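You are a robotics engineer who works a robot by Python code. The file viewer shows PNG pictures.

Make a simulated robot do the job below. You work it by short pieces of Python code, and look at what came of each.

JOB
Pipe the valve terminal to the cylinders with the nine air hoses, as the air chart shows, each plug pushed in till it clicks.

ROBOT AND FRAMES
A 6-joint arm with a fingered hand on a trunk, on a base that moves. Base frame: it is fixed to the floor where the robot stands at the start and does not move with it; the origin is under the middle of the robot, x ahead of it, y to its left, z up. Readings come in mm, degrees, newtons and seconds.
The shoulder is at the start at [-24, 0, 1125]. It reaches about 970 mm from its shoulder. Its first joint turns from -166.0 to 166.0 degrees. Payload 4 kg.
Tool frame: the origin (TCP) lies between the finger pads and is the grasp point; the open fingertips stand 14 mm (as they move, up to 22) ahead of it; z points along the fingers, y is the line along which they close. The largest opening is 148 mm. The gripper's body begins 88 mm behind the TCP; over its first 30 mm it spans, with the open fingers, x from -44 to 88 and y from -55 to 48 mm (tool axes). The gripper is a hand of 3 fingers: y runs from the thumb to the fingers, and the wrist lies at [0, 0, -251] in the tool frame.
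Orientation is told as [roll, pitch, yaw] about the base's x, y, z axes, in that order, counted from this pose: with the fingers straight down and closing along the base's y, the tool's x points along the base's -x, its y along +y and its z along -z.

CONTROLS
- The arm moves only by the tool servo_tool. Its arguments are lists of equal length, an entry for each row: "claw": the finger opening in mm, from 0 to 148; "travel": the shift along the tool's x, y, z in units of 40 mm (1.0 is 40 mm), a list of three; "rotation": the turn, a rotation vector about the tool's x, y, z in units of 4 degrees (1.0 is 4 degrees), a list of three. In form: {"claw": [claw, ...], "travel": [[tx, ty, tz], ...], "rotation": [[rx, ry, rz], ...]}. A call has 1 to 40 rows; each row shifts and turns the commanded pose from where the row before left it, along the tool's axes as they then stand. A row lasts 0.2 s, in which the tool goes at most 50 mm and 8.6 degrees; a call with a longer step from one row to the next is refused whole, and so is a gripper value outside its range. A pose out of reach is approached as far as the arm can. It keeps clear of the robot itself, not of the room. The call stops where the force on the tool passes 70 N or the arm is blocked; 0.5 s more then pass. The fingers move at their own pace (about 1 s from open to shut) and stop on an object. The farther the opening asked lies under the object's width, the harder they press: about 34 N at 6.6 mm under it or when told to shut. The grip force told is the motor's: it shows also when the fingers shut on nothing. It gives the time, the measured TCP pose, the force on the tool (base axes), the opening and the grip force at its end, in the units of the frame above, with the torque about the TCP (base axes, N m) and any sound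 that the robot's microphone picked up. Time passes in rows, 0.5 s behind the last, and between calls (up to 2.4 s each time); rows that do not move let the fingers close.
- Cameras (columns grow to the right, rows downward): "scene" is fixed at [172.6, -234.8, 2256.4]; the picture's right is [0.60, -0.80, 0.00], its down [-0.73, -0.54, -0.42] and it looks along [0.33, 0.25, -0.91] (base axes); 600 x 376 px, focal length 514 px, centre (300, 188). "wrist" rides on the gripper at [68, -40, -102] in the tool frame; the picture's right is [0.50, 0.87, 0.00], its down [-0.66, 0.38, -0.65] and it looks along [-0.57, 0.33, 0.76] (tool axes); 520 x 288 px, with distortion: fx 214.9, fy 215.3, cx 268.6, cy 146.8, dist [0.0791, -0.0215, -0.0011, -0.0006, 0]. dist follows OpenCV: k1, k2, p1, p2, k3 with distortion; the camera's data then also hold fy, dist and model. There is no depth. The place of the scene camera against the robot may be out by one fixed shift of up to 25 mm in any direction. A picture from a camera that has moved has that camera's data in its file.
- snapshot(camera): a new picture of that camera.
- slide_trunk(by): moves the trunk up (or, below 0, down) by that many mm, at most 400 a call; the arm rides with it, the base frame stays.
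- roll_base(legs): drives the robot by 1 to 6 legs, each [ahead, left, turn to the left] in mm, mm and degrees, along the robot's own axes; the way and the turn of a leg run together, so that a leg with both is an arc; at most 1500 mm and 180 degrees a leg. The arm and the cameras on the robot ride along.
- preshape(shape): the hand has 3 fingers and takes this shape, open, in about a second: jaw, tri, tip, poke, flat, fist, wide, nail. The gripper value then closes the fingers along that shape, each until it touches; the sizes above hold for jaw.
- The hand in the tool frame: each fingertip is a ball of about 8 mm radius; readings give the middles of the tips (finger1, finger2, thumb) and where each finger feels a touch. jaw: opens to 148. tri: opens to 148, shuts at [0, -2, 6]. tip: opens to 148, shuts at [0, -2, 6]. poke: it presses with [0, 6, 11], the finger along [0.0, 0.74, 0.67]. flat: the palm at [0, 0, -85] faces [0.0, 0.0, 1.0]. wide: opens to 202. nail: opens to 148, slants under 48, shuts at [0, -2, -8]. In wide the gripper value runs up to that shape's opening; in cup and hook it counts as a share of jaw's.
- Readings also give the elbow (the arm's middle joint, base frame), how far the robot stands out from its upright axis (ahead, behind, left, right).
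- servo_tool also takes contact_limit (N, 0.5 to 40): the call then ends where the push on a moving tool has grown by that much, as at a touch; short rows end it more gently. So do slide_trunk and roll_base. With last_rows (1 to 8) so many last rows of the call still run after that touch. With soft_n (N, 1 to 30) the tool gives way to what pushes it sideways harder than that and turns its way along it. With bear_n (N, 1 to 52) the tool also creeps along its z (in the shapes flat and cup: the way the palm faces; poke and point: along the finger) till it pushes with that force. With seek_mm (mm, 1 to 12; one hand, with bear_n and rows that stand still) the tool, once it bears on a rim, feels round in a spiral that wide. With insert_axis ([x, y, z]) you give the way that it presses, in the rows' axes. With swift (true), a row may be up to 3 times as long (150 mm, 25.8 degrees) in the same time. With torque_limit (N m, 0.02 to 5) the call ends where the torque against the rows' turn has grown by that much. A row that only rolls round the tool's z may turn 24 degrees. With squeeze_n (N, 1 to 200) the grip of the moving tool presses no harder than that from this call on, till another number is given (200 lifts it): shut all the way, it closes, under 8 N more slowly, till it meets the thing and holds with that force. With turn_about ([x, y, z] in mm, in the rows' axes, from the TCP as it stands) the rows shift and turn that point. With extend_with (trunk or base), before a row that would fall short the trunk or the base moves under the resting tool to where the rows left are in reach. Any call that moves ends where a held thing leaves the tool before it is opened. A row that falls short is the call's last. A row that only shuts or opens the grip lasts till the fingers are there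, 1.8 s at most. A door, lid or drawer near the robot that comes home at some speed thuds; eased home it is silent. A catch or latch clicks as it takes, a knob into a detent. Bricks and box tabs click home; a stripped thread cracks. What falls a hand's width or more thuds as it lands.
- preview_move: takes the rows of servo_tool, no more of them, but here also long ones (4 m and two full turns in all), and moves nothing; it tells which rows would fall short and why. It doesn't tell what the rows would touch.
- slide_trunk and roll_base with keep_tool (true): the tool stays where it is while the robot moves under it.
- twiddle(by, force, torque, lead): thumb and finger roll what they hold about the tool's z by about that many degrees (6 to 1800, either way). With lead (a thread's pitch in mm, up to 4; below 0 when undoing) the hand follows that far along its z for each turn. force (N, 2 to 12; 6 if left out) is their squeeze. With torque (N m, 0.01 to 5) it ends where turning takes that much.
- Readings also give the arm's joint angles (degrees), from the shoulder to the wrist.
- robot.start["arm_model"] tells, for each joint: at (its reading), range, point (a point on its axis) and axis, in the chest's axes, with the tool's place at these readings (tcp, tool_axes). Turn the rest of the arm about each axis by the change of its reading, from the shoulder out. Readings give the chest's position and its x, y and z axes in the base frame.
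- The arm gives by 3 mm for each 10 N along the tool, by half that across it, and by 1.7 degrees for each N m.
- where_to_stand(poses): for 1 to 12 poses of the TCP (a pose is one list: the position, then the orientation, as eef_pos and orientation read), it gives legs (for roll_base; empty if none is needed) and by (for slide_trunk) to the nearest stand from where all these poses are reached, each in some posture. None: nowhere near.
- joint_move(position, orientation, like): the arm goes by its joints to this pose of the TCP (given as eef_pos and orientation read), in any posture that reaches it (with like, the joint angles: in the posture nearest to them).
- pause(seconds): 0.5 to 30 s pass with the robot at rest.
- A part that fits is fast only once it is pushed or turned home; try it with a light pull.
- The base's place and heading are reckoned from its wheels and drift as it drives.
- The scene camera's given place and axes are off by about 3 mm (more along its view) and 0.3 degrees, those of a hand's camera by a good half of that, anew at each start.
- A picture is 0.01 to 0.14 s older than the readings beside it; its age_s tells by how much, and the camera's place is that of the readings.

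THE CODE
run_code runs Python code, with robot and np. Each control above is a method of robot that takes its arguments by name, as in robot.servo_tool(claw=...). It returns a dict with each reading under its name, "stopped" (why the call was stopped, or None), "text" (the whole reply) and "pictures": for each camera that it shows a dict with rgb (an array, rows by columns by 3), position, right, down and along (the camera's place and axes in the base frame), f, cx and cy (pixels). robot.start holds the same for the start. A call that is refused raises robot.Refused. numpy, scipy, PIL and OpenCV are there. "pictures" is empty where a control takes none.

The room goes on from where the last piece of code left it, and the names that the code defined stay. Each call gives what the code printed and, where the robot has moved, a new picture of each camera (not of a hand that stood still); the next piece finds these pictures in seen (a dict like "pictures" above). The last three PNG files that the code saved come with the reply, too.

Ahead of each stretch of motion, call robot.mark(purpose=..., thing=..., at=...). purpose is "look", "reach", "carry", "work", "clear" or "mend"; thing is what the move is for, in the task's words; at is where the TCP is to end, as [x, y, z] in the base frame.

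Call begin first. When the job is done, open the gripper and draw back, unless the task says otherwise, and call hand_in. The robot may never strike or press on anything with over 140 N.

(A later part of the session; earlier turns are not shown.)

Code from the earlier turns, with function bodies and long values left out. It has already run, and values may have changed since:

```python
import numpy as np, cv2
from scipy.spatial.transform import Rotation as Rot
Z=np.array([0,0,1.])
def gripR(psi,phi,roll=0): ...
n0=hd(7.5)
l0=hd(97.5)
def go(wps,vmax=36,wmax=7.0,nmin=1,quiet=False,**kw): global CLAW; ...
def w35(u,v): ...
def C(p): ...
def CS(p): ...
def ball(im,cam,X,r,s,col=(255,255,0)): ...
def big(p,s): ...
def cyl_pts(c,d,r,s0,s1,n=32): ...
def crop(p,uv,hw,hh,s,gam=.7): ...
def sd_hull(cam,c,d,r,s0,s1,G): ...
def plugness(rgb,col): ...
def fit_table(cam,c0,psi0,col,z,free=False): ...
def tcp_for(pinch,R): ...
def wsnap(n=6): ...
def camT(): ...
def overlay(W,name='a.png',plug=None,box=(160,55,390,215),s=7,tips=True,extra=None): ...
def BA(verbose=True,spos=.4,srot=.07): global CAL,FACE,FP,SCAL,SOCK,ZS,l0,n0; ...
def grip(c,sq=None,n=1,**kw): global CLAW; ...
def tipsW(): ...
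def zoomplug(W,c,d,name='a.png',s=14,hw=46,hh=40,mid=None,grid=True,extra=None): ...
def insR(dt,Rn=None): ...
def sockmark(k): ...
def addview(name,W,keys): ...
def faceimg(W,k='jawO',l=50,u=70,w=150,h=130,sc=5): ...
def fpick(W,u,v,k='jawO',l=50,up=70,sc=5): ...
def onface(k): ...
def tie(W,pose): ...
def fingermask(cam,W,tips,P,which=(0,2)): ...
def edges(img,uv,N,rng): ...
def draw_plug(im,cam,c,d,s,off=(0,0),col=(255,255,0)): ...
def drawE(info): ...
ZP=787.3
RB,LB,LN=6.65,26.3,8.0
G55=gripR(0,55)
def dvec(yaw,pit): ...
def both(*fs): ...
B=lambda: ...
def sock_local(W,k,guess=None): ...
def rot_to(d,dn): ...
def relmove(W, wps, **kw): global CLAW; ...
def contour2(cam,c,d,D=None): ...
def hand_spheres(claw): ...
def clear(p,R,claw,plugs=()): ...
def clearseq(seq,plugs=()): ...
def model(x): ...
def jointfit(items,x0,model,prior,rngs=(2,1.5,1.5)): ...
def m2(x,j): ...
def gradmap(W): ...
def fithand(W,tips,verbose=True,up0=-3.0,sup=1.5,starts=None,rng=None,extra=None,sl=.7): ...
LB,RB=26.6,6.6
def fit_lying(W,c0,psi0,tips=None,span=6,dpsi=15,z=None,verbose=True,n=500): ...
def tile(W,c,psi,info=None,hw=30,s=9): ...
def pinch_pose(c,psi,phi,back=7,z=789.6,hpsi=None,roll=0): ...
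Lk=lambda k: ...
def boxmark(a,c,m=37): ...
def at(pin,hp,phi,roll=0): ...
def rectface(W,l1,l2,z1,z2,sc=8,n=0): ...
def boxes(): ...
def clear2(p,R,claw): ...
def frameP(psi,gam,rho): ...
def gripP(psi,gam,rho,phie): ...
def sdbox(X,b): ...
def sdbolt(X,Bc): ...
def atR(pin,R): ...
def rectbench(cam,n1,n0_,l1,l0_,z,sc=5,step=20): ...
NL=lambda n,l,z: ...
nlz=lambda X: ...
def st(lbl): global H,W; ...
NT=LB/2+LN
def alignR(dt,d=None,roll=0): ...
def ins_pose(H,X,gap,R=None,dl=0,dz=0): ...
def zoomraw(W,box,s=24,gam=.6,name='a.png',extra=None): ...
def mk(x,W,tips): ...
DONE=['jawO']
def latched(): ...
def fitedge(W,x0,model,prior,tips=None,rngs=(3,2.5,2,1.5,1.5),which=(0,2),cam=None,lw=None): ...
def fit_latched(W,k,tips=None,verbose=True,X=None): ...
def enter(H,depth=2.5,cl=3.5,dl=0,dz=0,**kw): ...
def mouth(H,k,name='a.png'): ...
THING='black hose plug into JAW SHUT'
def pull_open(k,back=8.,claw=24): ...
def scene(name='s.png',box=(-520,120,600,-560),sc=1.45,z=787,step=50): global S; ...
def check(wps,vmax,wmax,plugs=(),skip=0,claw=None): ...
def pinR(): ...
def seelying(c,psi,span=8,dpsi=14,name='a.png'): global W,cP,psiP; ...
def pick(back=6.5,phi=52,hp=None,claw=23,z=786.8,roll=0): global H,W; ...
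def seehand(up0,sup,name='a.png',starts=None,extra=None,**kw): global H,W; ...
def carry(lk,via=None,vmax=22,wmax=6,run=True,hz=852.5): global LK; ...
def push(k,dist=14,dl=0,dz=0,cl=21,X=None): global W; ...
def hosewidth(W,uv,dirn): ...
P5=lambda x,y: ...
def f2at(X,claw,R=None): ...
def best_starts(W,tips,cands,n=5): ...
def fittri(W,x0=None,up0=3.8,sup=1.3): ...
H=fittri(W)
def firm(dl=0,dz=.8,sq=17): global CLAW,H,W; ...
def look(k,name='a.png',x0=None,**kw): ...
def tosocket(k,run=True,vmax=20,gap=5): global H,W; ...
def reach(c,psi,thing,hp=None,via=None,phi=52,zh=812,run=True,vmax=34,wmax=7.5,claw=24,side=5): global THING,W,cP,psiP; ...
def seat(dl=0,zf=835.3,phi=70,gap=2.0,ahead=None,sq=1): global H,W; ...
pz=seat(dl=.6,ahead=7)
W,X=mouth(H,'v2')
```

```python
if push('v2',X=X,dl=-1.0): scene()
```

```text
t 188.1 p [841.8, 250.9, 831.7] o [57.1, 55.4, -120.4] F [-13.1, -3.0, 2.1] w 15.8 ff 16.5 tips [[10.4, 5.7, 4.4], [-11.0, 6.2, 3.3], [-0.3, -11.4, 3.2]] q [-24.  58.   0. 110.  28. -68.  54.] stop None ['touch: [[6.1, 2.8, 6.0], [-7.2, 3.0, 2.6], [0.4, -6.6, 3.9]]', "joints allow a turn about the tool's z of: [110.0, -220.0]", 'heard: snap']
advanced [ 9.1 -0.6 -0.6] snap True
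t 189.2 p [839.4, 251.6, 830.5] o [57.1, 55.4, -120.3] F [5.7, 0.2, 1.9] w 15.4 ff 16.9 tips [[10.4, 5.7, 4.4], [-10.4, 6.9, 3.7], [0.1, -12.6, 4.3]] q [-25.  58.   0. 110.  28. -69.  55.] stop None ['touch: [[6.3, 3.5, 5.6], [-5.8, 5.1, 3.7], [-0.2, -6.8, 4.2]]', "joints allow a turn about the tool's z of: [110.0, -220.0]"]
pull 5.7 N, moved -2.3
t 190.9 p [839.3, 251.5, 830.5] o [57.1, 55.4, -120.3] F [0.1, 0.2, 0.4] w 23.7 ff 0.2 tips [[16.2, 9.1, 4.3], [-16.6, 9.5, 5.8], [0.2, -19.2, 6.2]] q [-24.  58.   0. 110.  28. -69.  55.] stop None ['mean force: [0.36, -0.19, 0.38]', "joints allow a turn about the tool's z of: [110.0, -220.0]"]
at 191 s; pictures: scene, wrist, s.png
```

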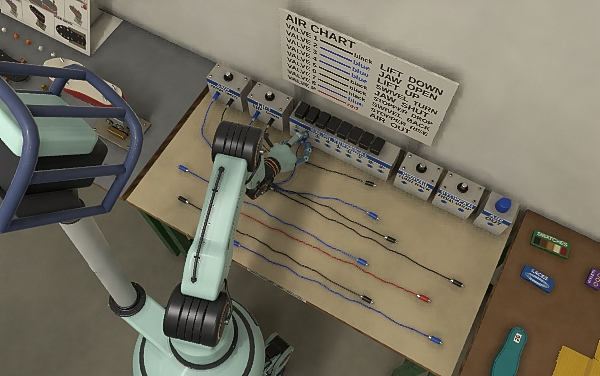

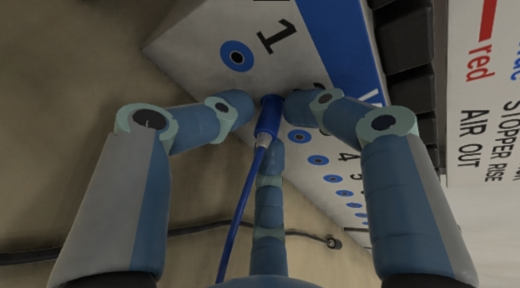

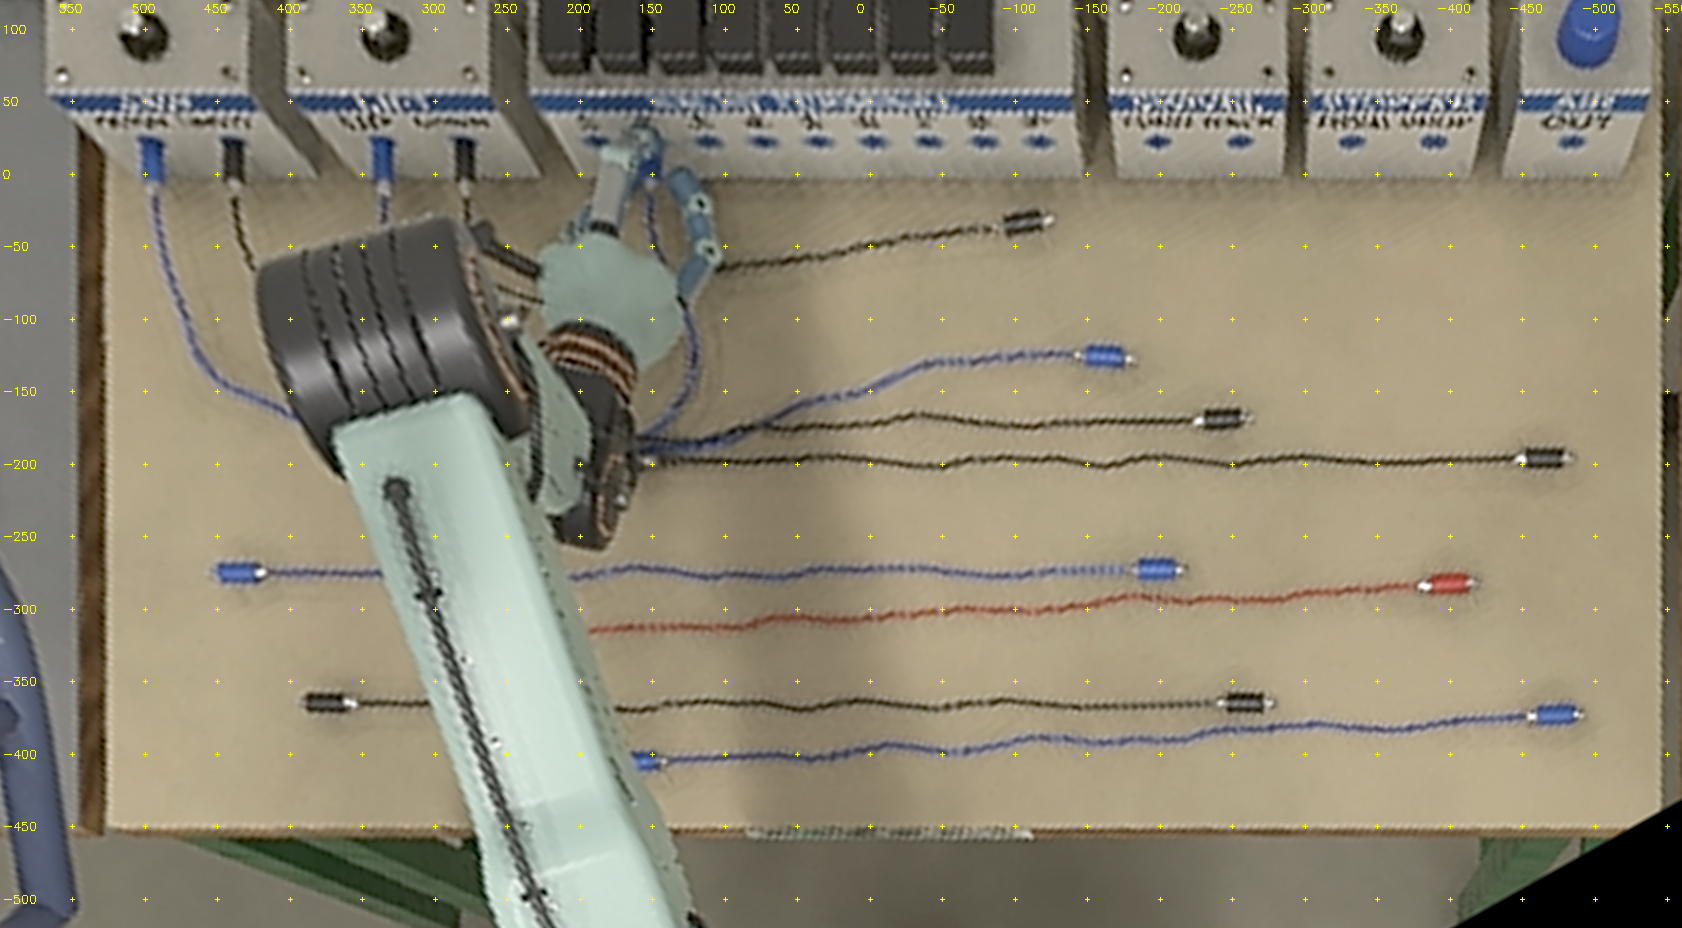

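```python
print(DONE,{k:np.round(nlz(v),1) for k,v in SOCK.items()})
```

```text
['jawO', 'jawS', 'liftU', 'liftD', 'v2'] {'jawO': array([  0.2, 474. , 830.1]), 'jawS': array([  0.2, 418.9, 829.9]), 'liftU': array([  0.2, 319. , 830. ]), 'liftD': array([  0.6, 264.3, 829.2]), 'v1': array([  0. , 174.6, 830. ]), 'v2': array([  0. , 137.8, 830.1]), 'v3': array([  0. , 100.7, 830. ]), 'v4': array([  0. ,  63.8, 830. ]), 'v5': array([  0. ,  26.9, 830. ]), 'v6': array([  0., -10., 830.]), 'v7': array([  0. , -46.9, 830. ]), 'v8': array([  0. , -83.8, 830. ]), 'vP': array([   0. , -120.8,  830. ]), 'swT': array([   0. , -199.9,  830. ]), 'swB': array([  -0. , -254.7,  830. ]), 'stR': array([   0. , -329.7,  830. ]), 'stD': array([   0. , -384.6,  830. ]), 'out': array([   0., -477.,  830.])}
at 191 s; pictures: none, as the robot has not moved
```

```python
reach(NL(-125,-160,ZP),-84,'blue hose plug for VALVE 3',run=False)
# room for v1 with v2 latched
Hn=dict(H)
for yaw in (-5,0,5,10):
    for cl in (13,24):
        P,R=ins_pose(H,SOCK['v1'],-9)
        R2=Rot.from_rotvec(Z*np.radians(yaw)).as_matrix()@R
        P2,_=ins_pose(H,SOCK['v1'],-9,R2)
        print(yaw,cl,{k:v for k,v in clear(P2,R2,cl,[(SOCK['v2']-n0*LB/2,n0)]).items() if k!='table'})
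print(LB,RB,NT,LN)
```

```text
path rows 14 ikerr 0.0 j5max -54 dq 9 q end [ -7.  55.  90. 110. -58.  27.] box (18.4, 'f10', 0) table (20.1, 'th0', 12) plugs (6.5, 'th0', 1) OK
-5 13 {'box': (np.float64(1.6), 'f10'), 'p0': (np.float64(9.7), 'f21')}
-5 24 {'box': (np.float64(-0.0), 'f10'), 'p0': (np.float64(6.9), 'f21')}
0 13 {'box': (np.float64(1.6), 'f10'), 'p0': (np.float64(5.8), 'f21')}
0 24 {'box': (np.float64(-0.1), 'f10'), 'p0': (np.float64(3.3), 'f21')}
5 13 {'box': (np.float64(1.4), 'f10'), 'p0': (np.float64(1.5), 'f21')}
5 24 {'box': (np.float64(-0.3), 'f10'), 'p0': (np.float64(-0.5), 'f21')}
10 13 {'box': (np.float64(1.1), 'f10'), 'p0': (np.float64(-2.6), 'f22')}
10 24 {'box': (np.float64(-0.6), 'f10'), 'p0': (np.float64(-4.2), 'f21')}
26.6 6.6 21.3 8.0
at 191 s; pictures: none, as the robot has not moved
```

```python
def Hof(x,tips=[[10.4,5.7,4.4],[-10.9,7.1,4.0],[0.2,-13.2,4.6]]):
    tp=np.array(tips)@G55.T; mid=(tp[1]+tp[2])/2; A=G55.T
    d=dvec(x[3],x[4]); u=np.cross(d,[0,1,0]); u/=np.linalg.norm(u)
    return dict(x=np.array(x),ct=A@(mid+np.array([0,x[1],0])+u*x[2]+d*x[0]),dt=A@d)
print(Hof(H['x'])['ct'],H['ct'])
for yaw in (-5,0,5,10,15):
  for pit in (-17,-10,-3):
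    Hh=Hof([7.5,0,4.3,yaw,pit]); out=[]
    for roll in (0,-15,15,-30,30):
        R=alignR(Hh['dt'],roll=roll); P,_=ins_pose(Hh,SOCK['v4'],-8.5,R)
        c=clear(P,R,20,[(SOCK['v3']-n0*LB/2,n0),(SOCK['v5']-n0*LB/2,n0)])
        out.append('r%d L%5.1f R%5.1f T%5.1f B%4.1f'%(roll,c['p0'][0],c['p1'][0],c['table'][0],c['box'][0]))
    print(yaw,pit,' | '.join(out))
```

```text
[ 0.5 -0.5  8.3] [ 0.5 -0.5  8.3]
-5 -17 r0 L  2.6 R -1.5 T 29.9 B 2.7 | r-15 L  7.2 R -3.9 T 20.1 B 2.7 | r15 L  0.2 R  4.2 T 17.9 B 2.7 | r-30 L 12.6 R -1.1 T 11.5 B 2.7 | r30 L  1.3 R 10.9 T  7.3 B 2.7
-5 -10 r0 L  2.1 R -2.4 T 33.1 B 0.0 | r-15 L  5.7 R -3.1 T 26.2 B 0.0 | r15 L  0.8 R  2.0 T 23.9 B 0.0 | r-30 L 10.9 R  0.3 T 17.0 B 0.0 | r30 L  2.1 R  8.5 T 12.7 B 0.0
-5 -3 r0 L  1.6 R -3.1 T 33.3 B-2.5 | r-15 L  4.3 R -2.0 T 29.3 B-2.5 | r15 L  1.5 R -0.0 T 29.1 B-2.5 | r-30 L  8.9 R  1.3 T 22.3 B-2.5 | r30 L  2.6 R  6.0 T 18.0 B-2.5
0 -17 r0 L  0.4 R  0.5 T 30.0 B 2.6 | r-15 L  5.6 R -1.7 T 19.0 B 2.6 | r15 L -1.7 R  5.6 T 19.1 B 2.6 | r-30 L 11.7 R  0.3 T  9.4 B 2.6 | r30 L  0.3 R 11.7 T  9.4 B 2.6
0 -10 r0 L -0.3 R -0.2 T 33.1 B-0.1 | r-15 L  3.9 R -1.0 T 25.0 B-0.1 | r15 L -1.0 R  4.0 T 25.1 B-0.1 | r-30 L  9.7 R  1.1 T 14.7 B-0.1 | r30 L  1.1 R  9.7 T 14.8 B-0.1
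0 -3 r0 L -0.8 R -0.8 T 33.3 B-2.5 | r-15 L  2.2 R -0.1 T 29.2 B-2.5 | r15 L -0.2 R  2.3 T 29.2 B-2.5 | r-30 L  7.3 R  1.9 T 20.1 B-2.5 | r30 L  1.9 R  7.3 T 20.1 B-2.5
5 -17 r0 L -1.5 R  2.6 T 29.9 B 2.7 | r-15 L  4.1 R  0.3 T 17.9 B 2.7 | r15 L -4.0 R  7.2 T 20.1 B 2.7 | r-30 L 10.9 R  1.3 T  7.3 B 2.7 | r30 L -1.1 R 12.6 T 11.5 B 2.7
5 -10 r0 L -2.5 R  2.1 T 33.1 B 0.0 | r-15 L  2.0 R  0.9 T 23.9 B 0.0 | r15 L -3.2 R  5.8 T 26.2 B 0.0 | r-30 L  8.5 R  2.1 T 12.6 B 0.0 | r30 L  0.2 R 10.9 T 17.0 B 0.0
5 -3 r0 L -3.1 R  1.7 T 33.3 B-2.5 | r-15 L -0.1 R  1.5 T 29.1 B-2.5 | r15 L -2.1 R  4.3 T 29.3 B-2.5 | r-30 L  5.9 R  2.6 T 18.0 B-2.5 | r30 L  1.2 R  8.9 T 22.4 B-2.5
10 -17 r0 L -3.9 R  4.5 T 29.7 B 2.8 | r-15 L  2.8 R  2.2 T 16.8 B 2.8 | r15 L -6.0 R  8.6 T 21.2 B 2.8 | r-30 L 10.1 R  2.3 T  5.3 B 2.8 | r30 L -2.0 R 13.3 T 13.7 B 2.8
10 -10 r0 L -5.2 R  4.1 T 33.0 B 0.2 | r-15 L  0.3 R  2.7 T 22.8 B 0.2 | r15 L -5.1 R  7.6 T 27.3 B 0.2 | r-30 L  7.7 R  2.8 T 10.6 B 0.2 | r30 L -0.7 R 12.3 T 19.3 B 0.2
10 -3 r0 L -6.0 R  3.7 T 33.3 B-2.3 | r-15 L -2.0 R  2.9 T 28.9 B-2.3 | r15 L -3.5 R  6.5 T 29.5 B-2.3 | r-30 L  5.0 R  3.3 T 16.0 B-2.3 | r30 L  0.5 R 10.5 T 24.8 B-2.3
15 -17 r0 L -5.7 R  5.7 T 29.5 B 3.1 | r-15 L  2.0 R  3.3 T 15.6 B 3.1 | r15 L -8.7 R  9.6 T 22.2 B 3.1 | r-30 L  9.4 R  3.0 T  3.3 B 3.1 | r30 L -3.2 R 14.1 T 15.9 B 3.1
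15 -10 r0 L -7.5 R  5.8 T 33.0 B 0.5 | r-15 L -0.7 R  3.7 T 21.8 B 0.5 | r15 L -7.2 R  9.3 T 28.5 B 0.5 | r-30 L  7.1 R  3.6 T  8.7 B 0.5 | r30 L -1.6 R 13.5 T 21.7 B 0.5
15 -3 r0 L -8.6 R  5.7 T 33.3 B-2.0 | r-15 L -3.6 R  3.9 T 27.9 B-2.0 | r15 L -5.1 R  8.3 T 29.7 B-2.0 | r-30 L  4.3 R  4.1 T 14.3 B-2.0 | r30 L  0.0 R 12.1 T 26.4 B-2.0
at 191 s; pictures: none, as the robot has not moved
```

```python
def bestroll(H,k,claw=22,verbose=True):
    res=[]
    for roll in range(-30,31,5):
        R=alignR(H['dt'],roll=roll); P,_=ins_pose(H,SOCK[k],-8.5,R); c=clear(P,R,claw,latched())
        pl=min(v[0] for kk,v in c.items() if kk[0]=='p'); res.append((min(pl,c['table'][0]-4,4.5)-.04*abs(roll),roll,pl,c['table'][0],c['box'][0]))
    b=max(res)
    if verbose: print('roll',b[1],'plug room',b[2],'table',b[3],'box',b[4])
    return b[1]
def tosocket(k,run=True,vmax=20,gap=5,roll=None):
    global H,W
    roll=bestroll(H,k) if roll is None else roll
    p,R=W['pose']; Pf,Rf=ins_pose(H,SOCK[k],gap,alignR(H['dt'],roll=roll)); dlt=(Pf-p)@l0; s=np.sign(dlt)
    top=max(p[2]+11,Pf[2]+22)
    Rm=(Rot.from_rotvec(Rot.from_matrix(Rf@R.T).as_rotvec()*.6)).as_matrix()@R
    a=p-n0*4; a[2]=p[2]+10; b=Pf-l0*s*min(12,abs(dlt)*.25)-n0*3; b[2]=top-1
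    wps=[(a,R),(b,Rm),(Pf+Z*5-n0*1,Rf),(Pf,Rf)]
    ok=check(wps,vmax,6,latched(),skip=1,claw=11)
    if not(ok and run): return ok
    robot.mark(purpose='carry',thing=THING,at=[float(x) for x in Pf])
    go(wps,vmax=vmax,wmax=6); H=look(k,x0=H['x']); W=H['W']; return True
reach(NL(-125,-160,ZP),-84,'blue hose plug for VALVE 3')
```

```text
path rows 14 ikerr 0.0 j5max -54 dq 9 q end [ -7.  55.  90. 110. -58.  27.] box (18.4, 'f10', 0) table (20.1, 'th0', 12) plugs (6.5, 'th0', 1) OK
t 194.2 p [778.9, -50.7, 821.6] o [32.9, 42.8, 139.4] F [0.4, 0.0, 0.1] w 25.1 ff 0.0 tips [[16.2, 9.5, 5.8], [-17.1, 9.8, 5.6], [-0.2, -19.8, 6.4]] q [ -7.  55.   0.  90. 110. -58.  27.] stop None ["joints allow a turn about the tool's z of: [140.0, -200.0]"]
  err [-1.3 -0.5  0.8] [-0.   0.3  0. ] rows 14
lying [775.5 -61.6 -87.4] sd [0.1 0.1 0.5] score 44.9 from face 125.4
nlz [-125.4 -161.9  787.3] diff to guess [-0.4 -1.9  0. ] -3.4
at 194 s; pictures: scene, wrist, a.png
```

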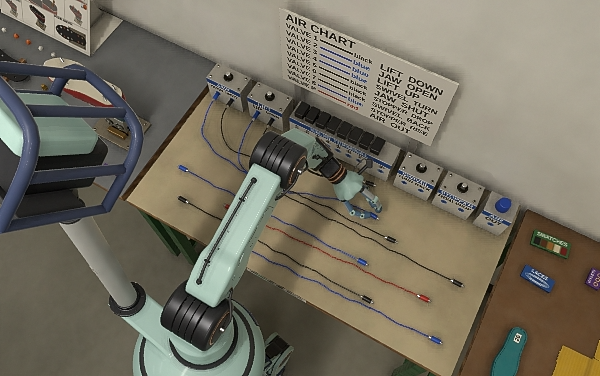

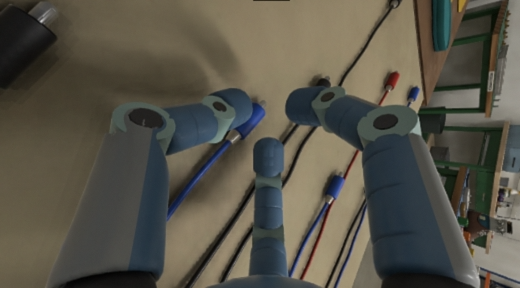

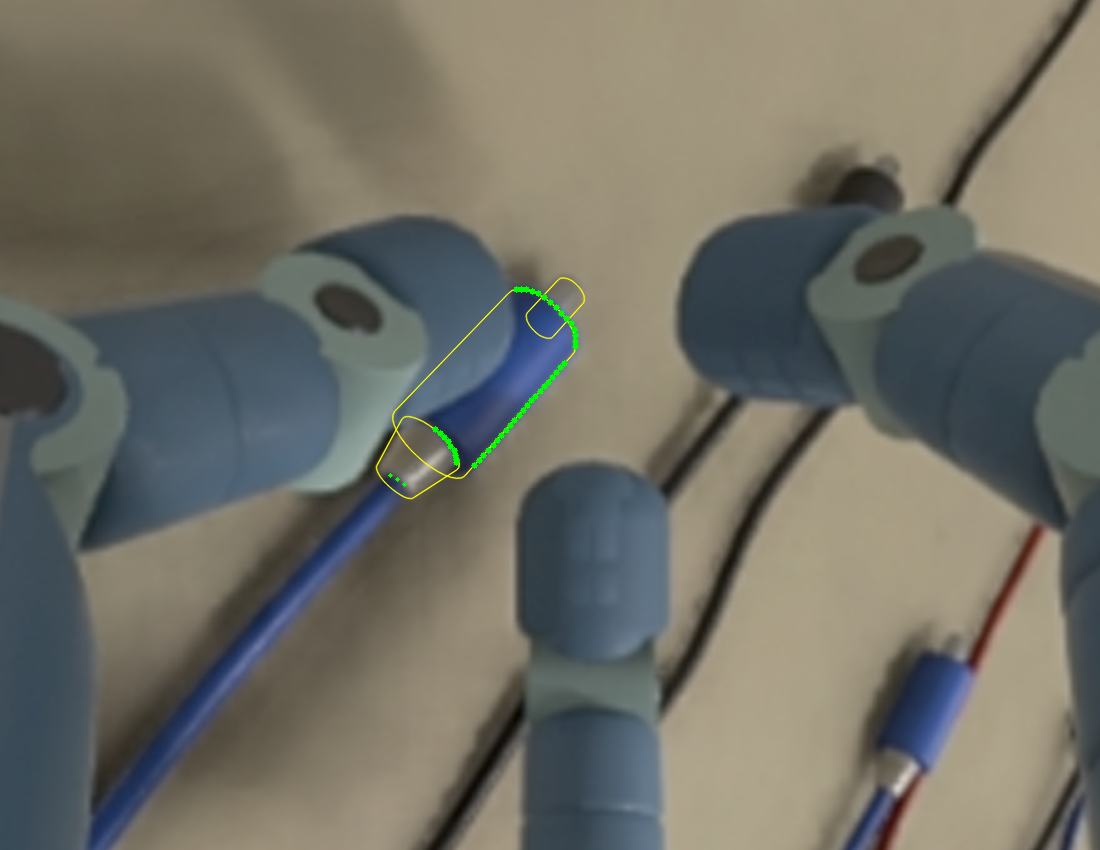

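```python
pick(back=7.3,z=786.4)
```

```text
{'table': (np.float64(-1.4), 'th0'), 'box': (np.float64(30.7), 'cam'), 'p0': (np.float64(388.4), 'wrist'), 'p1': (np.float64(336.8), 'wrist'), 'p2': (np.float64(245.9), 'wrist'), 'p3': (np.float64(199.2), 'wrist'), 'p4': (np.float64(106.9), 'wrist')}
t 195.7 p [776.6, -54.8, 798.6] o [32.2, 43.7, 135.9] F [2.0, -0.2, 6.7] w 23.2 ff 0.0 tips [[16.2, 9.5, 5.8], [-16.6, 9.0, 6.4], [-0.8, -17.8, 4.8]] q [ -7.  58.   0.  87. 111. -59.  29.] stop None ['touch: [-, [-22.7, 8.6, 10.8], [-4.7, -19.5, 13.9]]', "joints allow a turn about the tool's z of: [140.0, -200.0]"]
t 196.4 p [776.1, -55.7, 797.0] o [32.4, 43.7, 135.9] F [1.0, -0.6, 4.2] w 17.0 ff 3.7 tips [[12.0, 7.1, 3.7], [-11.7, 8.8, 5.9], [-0.1, -13.9, 5.4]] q [ -7.  59.   0.  87. 111. -59.  29.] stop None ['mean force: [1.33, 0.48, 5.56]', 'touch: [-, [-10.7, 2.1, 6.7], [-3.7, -12.1, 10.1]]', "joints allow a turn about the tool's z of: [140.0, -200.0]"]
hand fit [ahead,left,up,yaw,pitch] [ 4.5  0.6 -1.2  1.4  0.1] sd [0.8 0.8 1.1 1.  1.3] score 32.7
  plug [-124.8 -161.1  787.5] yaw,pitch [-93.2  -2.5] nose [-126.  -182.3  786.6] pair  [-137.4 -156.2  788.7] [-111.9 -157.1  788.2]
crop off (218, 76) scale 7
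at 196 s; pictures: scene, wrist, a.png
```

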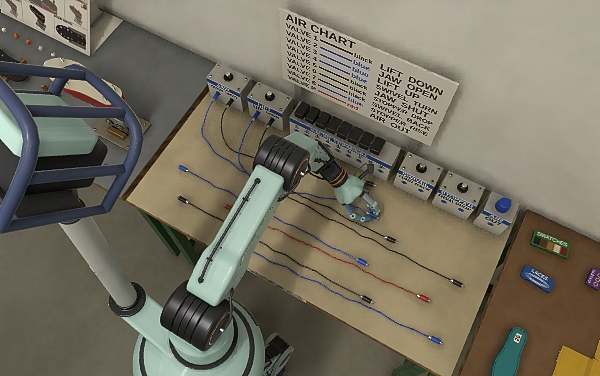

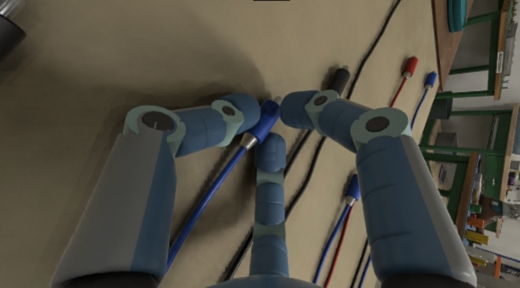

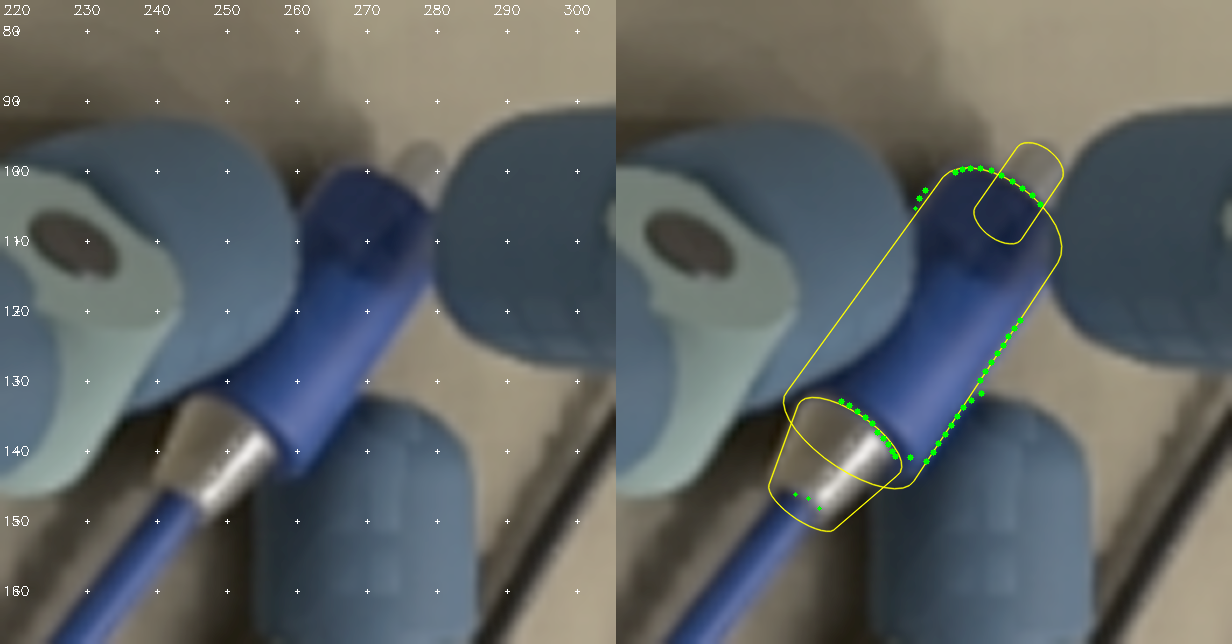

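```python
carry('v2',via=[atR(NL(-108,-95,810),gripR(-68,53)),atR(NL(-78,10,830),gripR(-36,56)),atR(NL(-50,102,854),gripR(-3,60))],vmax=21)
```

```text
path rows 19 ikerr 0.0 j5max -52 dq 7 q end [-19.  47. 118.  13. -55.  55.] box (16.3, 'f10', 18) table (9.4, 'f20', 0) plugs (10.7, 'th0', 17) OK
t 200.7 p [824.3, 247.5, 862.1] o [42.5, 50.0, -121.6] F [-0.6, 0.4, -0.6] w 15.4 ff 2.7 tips [[11.6, 5.9, 4.2], [-12.8, 7.7, 4.9], [-0.1, -13.9, 5.4]] q [-19.  46.   0. 118.  13. -54.  56.] stop None ['touch: [-, [-10.7, 2.3, 6.6], [-3.5, -8.8, 6.7]]', "joints allow a turn about the tool's z of: [110.0, -220.0]"]
  err [0.2 0.5 0.9] [0.4 0.3 0.1] rows 19
hand fit [ahead,left,up,yaw,pitch] [ 6.1  0.4 -1.9  2.2  3.7] sd [0.6 0.7 0.9 1.  1.2] score 25.1
  plug [-28.8 138.2 852.8] yaw,pitch [ 2.7 10.4] nose [ -7.9 139.2 856.7] pair  [-35.7 125.2 853.3] [-35.5 150.3 853.4]
crop off (218, 75) scale 7
at 201 s; pictures: scene, wrist, a.png
```

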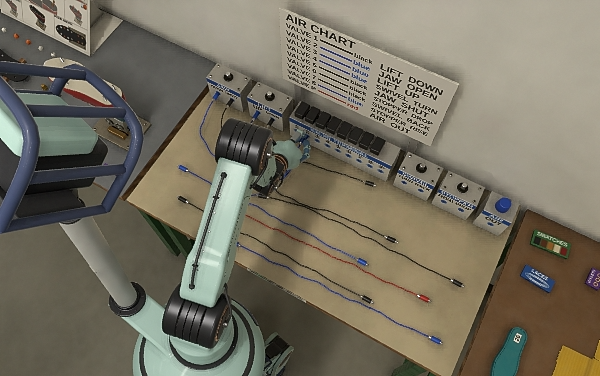

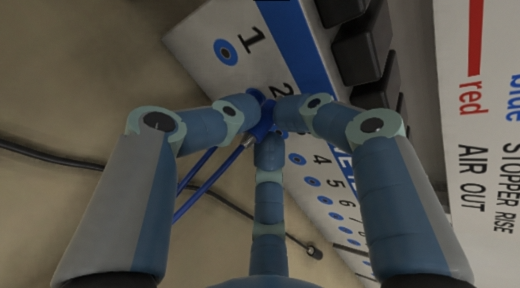

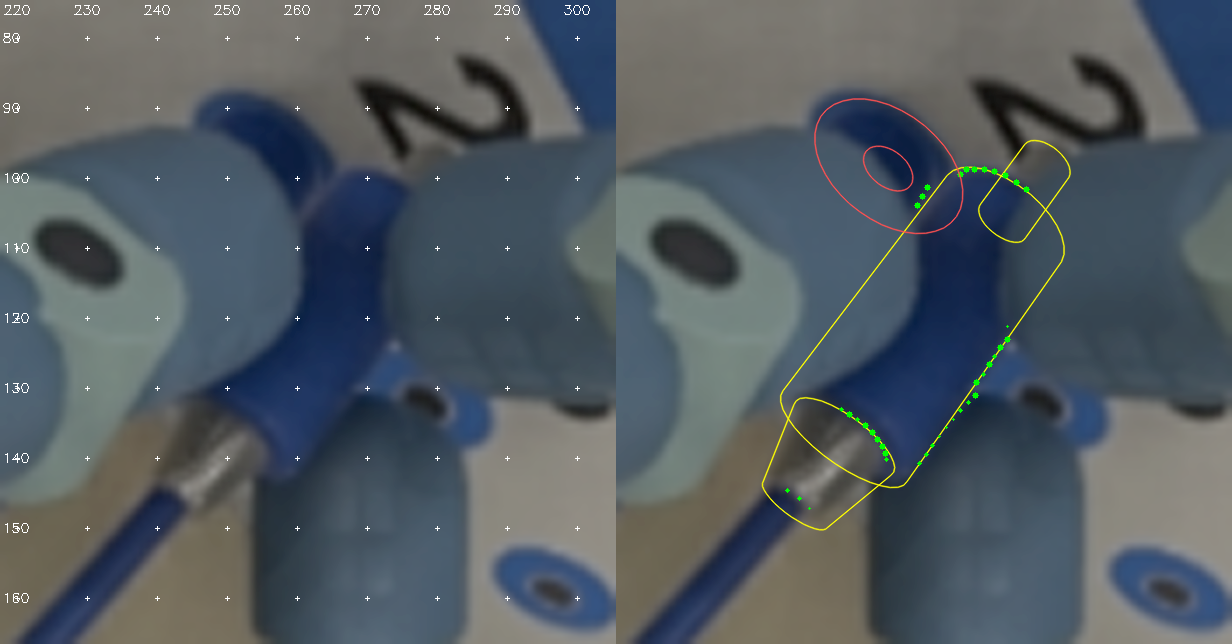

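```python
pz=seat(dl=0.3,ahead=7)
```

```text
t 202.6 p [825.8, 246.9, 843.3] o [53.5, 54.2, -114.5] F [-0.3, 0.7, 0.9] w 16.8 ff 0.6 tips [[13.7, 8.1, 5.4], [-12.8, 7.7, 4.9], [-0.3, -14.6, 5.5]] q [-20.  54.   0. 116.  15. -68.  56.] stop None ['touch: [[10.6, 5.3, 10.2], [-8.6, 2.9, 3.9], [-2.1, -8.2, 3.6]]', "joints allow a turn about the tool's z of: [110.0, -220.0]"]
hand fit [ahead,left,up,yaw,pitch] [5.5 0.4 6.2 9.8 7.7] sd [0.6 0.6 0.7 1.1 1.3] score 26.4
  plug [-30.1 138.7 842.7] yaw,pitch [ 9.6 22.1] nose [-10.6 142.  850.7] pair  [-33.5 124.3 834.8] [-32.6 149.9 834.3]
crop off (225, 76) scale 7
pair height 834.6
at 203 s; pictures: scene, wrist, a.png
```

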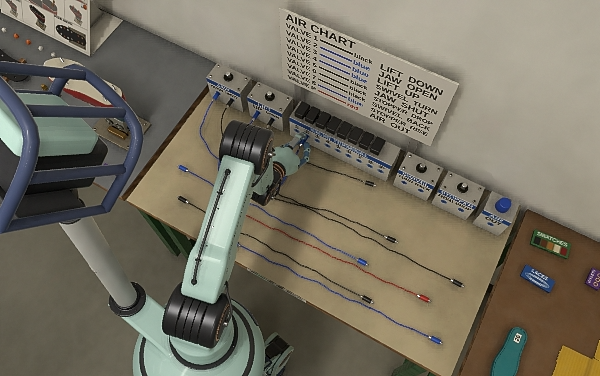

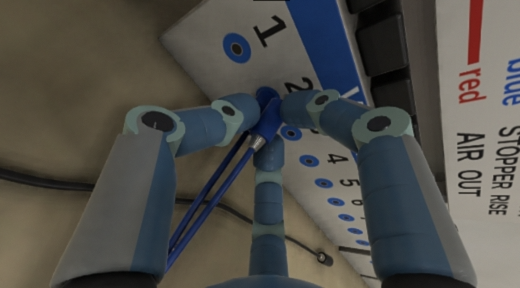

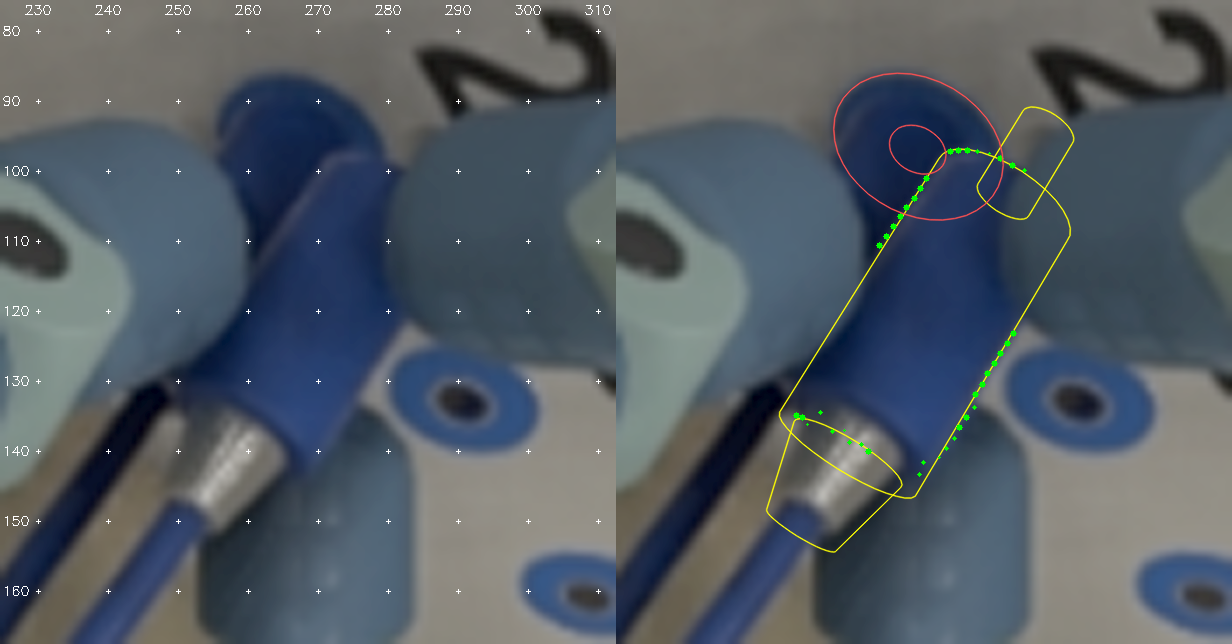

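```python
firm()
```

```text
t 203.3 p [826.7, 248.0, 844.3] o [53.5, 54.2, -114.5] F [0.6, 1.3, -0.6] w 15.2 ff 11.6 tips [[10.3, 5.3, 4.1], [-11.5, 7.4, 4.3], [0.0, -12.9, 4.6]] q [-20.  54.   0. 116.  15. -68.  56.] stop None ['touch: [[7.1, 4.1, 7.2], [-6.7, 3.1, 3.7], [-1.5, -9.0, 4.6]]', "joints allow a turn about the tool's z of: [110.0, -220.0]"]
hand fit [ahead,left,up,yaw,pitch] [  5.8   0.2   4.3   4.3 -11.7] sd [0.6 0.5 0.5 0.5 0.6] score 26.7
crop off (224, 75) scale 7
at 203 s; pictures: scene, wrist, b.png
```

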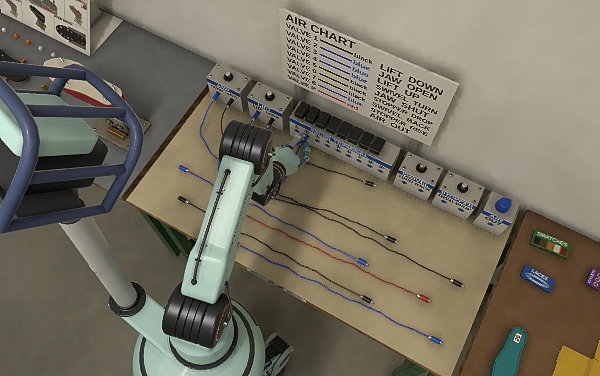

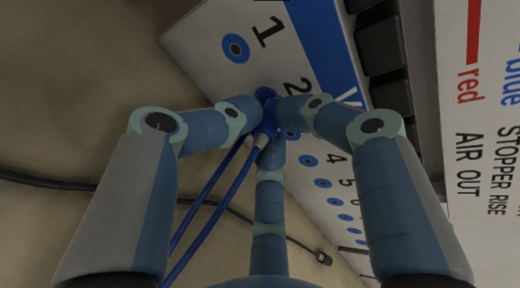

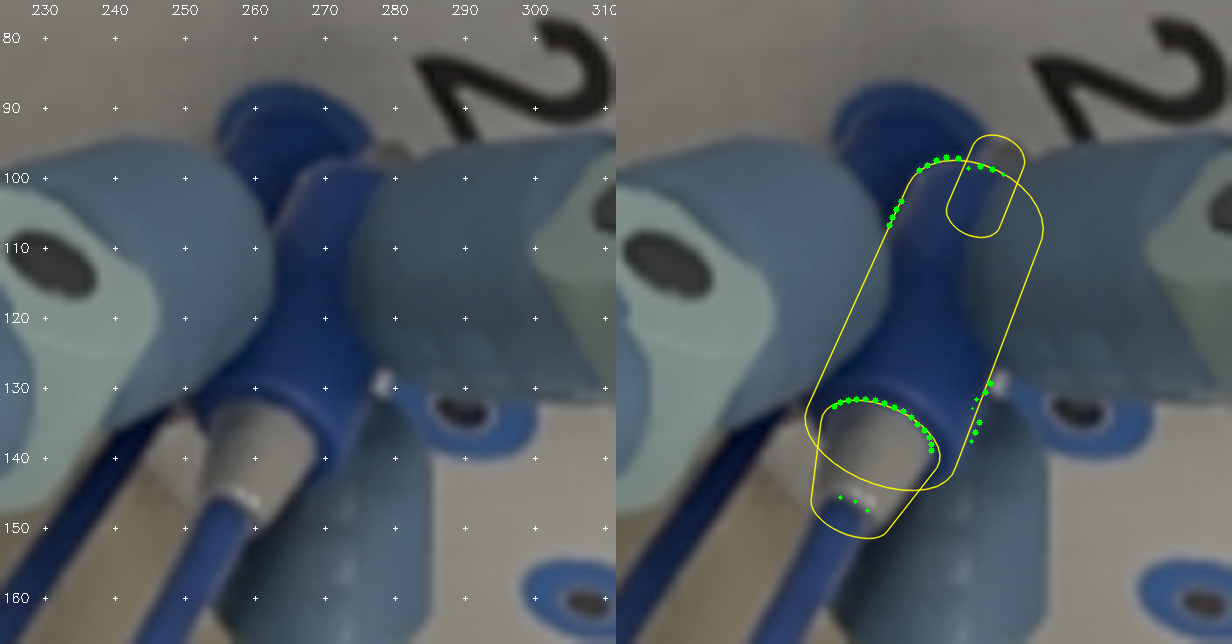

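```python
if tosocket('v3',run=False): tosocket('v3',vmax=12)
```

```text
roll -25 plug room 6.5 table 14.8 box -1.4
path rows 7 ikerr 0.0 j5max -67 dq 6 q end [-22.  57. 113.  30. -69.  29.] box (14.3, 'f10', 5) table (17.3, 'th3', 5) plugs (1.9, 'th1', 1) OK
roll -25 plug room 6.5 table 14.8 box -1.4
path rows 8 ikerr 0.0 j5max -67 dq 6 q end [-22.  57. 113.  30. -69.  29.] box (14.3, 'f10', 6) table (17.3, 'th3', 6) plugs (1.3, 'th0', 1) OK
t 205.4 p [832.5, 212.5, 833.9] o [67.7, 31.7, -108.8] F [0.2, -0.6, -0.5] w 14.1 ff 12.3 tips [[9.9, 5.3, 3.5], [-11.5, 7.4, 4.3], [0.0, -12.9, 4.6]] q [-22.  57.   0. 113.  30. -70.  29.] stop None ['touch: [[6.3, 3.8, 6.6], [-7.1, 3.3, 4.4], [-1.9, -7.9, 4.4]]', "joints allow a turn about the tool's z of: [140.0, -200.0]"]
  err [ 0.5 -0.   1.1] [ 0.2 -0.4 -0.2] rows 8
hand fit [ahead,left,up,yaw,pitch] [  5.5   0.2   4.4   2.1 -12.6] sd [0.6 0.5 0.5 0.5 0.5] score 27.2
crop off (233, 70) scale 9
socket local off [ 0.   0.1 -0.1] 31 | nose - socket [-5.1 -1.7  0.7] yaw,pitch [-2.6  0.6]
at 205 s; pictures: scene, wrist, a.png
```

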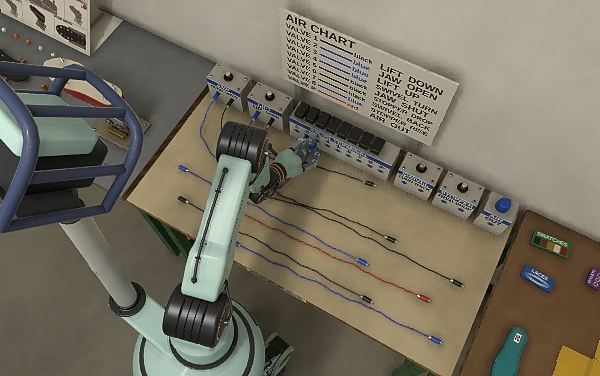

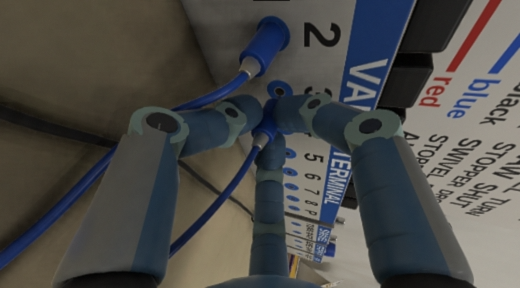

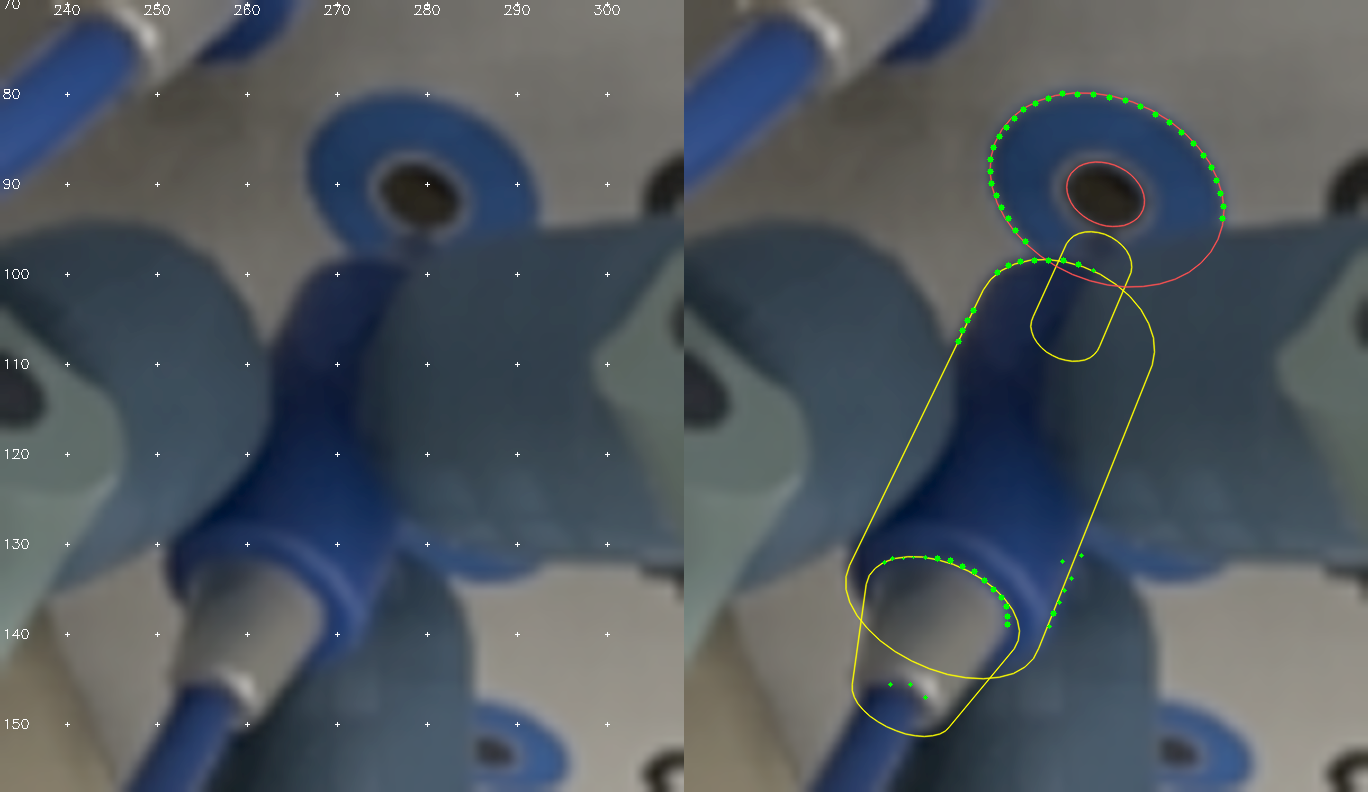

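```python
def enter(H,depth=2.5,cl=3.5,dl=0,dz=0,pit=0,yaw=0,**kw):
    W=H['W']; p,R=W['pose']; dd=n0+Z*np.tan(np.radians(pit))+l0*np.tan(np.radians(yaw)); dd/=np.linalg.norm(dd)
    v=np.cross(H['d'],dd); Rn=Rot.from_rotvec(v).as_matrix()@R
    g=-H['rel'][0]
    a=ins_pose(H,H['X'],min(g,3.),Rn,dl,dz); b=ins_pose(H,H['X'],-depth,Rn,dl,dz)
    robot.mark(purpose='work',thing=THING,at=[float(x) for x in b[0]])
    relmove(W,[a,b],vmax=2.8,wmax=3,contact_limit=cl,**kw)
enter(H,pit=2,yaw=-.8); W,X=mouth(H,'v3')
```

```text
t 207.0 p [837.9, 214.5, 833.0] o [69.5, 32.3, -105.9] F [-0.9, -0.6, 0.8] w 13.4 ff 16.7 tips [[9.9, 5.3, 3.5], [-10.3, 6.8, 4.9], [0.0, -12.9, 4.6]] q [-21.  58.   0. 112.  27. -72.  30.] stop stopped in row 5: the force on the tool changed by as much as was asked; the commanded pose now lies on the row's line, as far along as the tool got ['touch: [[6.2, 3.8, 7.0], [-7.0, 3.5, 3.9], [-1.3, -8.2, 3.7]]', "joints allow a turn about the tool's z of: [140.0, -200.0]", "stopped in row 5: the force on the tool changed by as much as was asked; the commanded pose now lies on the row's line, as far along as the tool got"]
nose-socket (grip assumed unchanged) [0.4 0.3 0. ] 23
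at 207 s; pictures: scene, wrist, a.png
```

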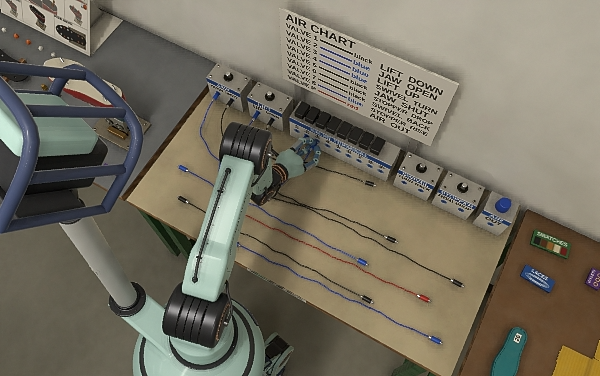

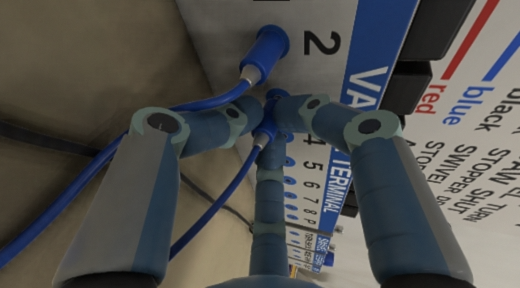

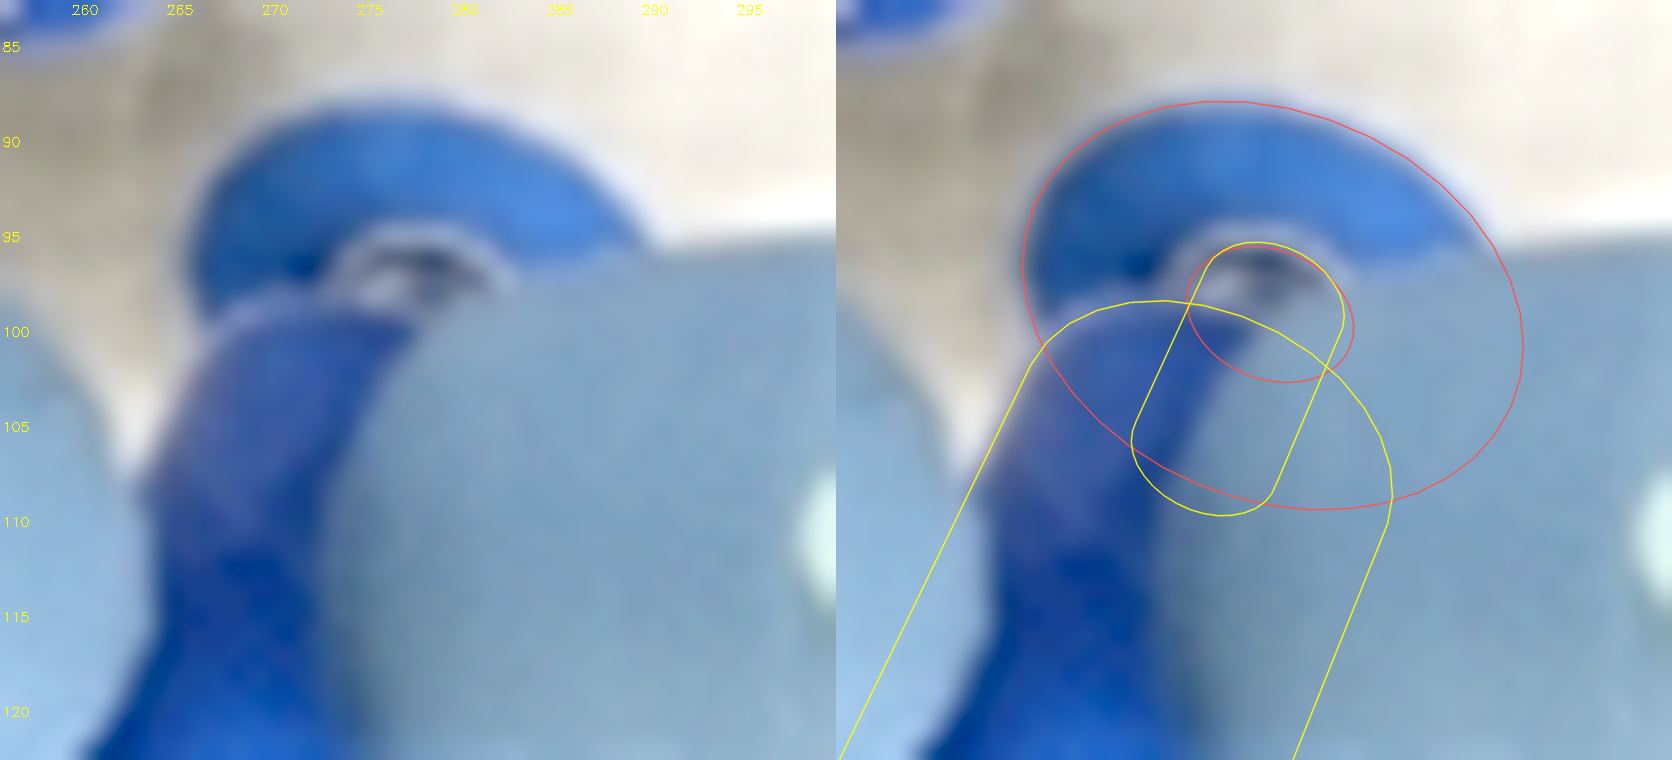

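```python
if push('v3',X=X): scene()
```

```text
t 208.7 p [846.5, 215.2, 831.5] o [69.2, 32.1, -106.1] F [-12.1, -1.4, 1.3] w 14.0 ff 16.4 tips [[9.2, 6.3, 5.3], [-11.4, 6.4, 5.0], [0.0, -12.9, 4.6]] q [-21.  58.   0. 111.  27. -70.  29.] stop None ['touch: [[5.5, 3.6, 8.1], [-7.6, 2.4, 4.4], [-0.7, -8.1, 4.0]]', "joints allow a turn about the tool's z of: [140.0, -200.0]", 'heard: snap']
advanced [ 8.6 -0.4 -1.5] snap True
t 210.2 p [844.2, 214.2, 831.7] o [69.4, 32.3, -105.9] F [3.6, 0.8, 0.6] w 12.6 ff 16.7 tips [[10.0, 6.6, 4.7], [-10.9, 7.2, 4.9], [0.0, -12.9, 4.6]] q [-21.  58.   0. 111.  26. -71.  30.] stop None ['touch: [[6.0, 2.8, 6.0], [-6.7, 3.9, 5.1], [-1.1, -8.1, 5.8]]', "joints allow a turn about the tool's z of: [140.0, -200.0]"]
pull 3.7 N, moved -2.4
t 211.3 p [842.7, 213.5, 831.7] o [69.3, 32.3, -106.0] F [0.4, -1.0, 1.7] w 25.9 ff 0.0 tips [[18.2, 10.5, 6.0], [-18.8, 9.8, 5.8], [0.0, -22.0, 6.2]] q [-21.  58.   0. 112.  27. -71.  30.] stop None ['mean force: [1.78, 0.18, 0.72]', "joints allow a turn about the tool's z of: [140.0, -200.0]"]
at 211 s; pictures: scene, wrist, s.png
```

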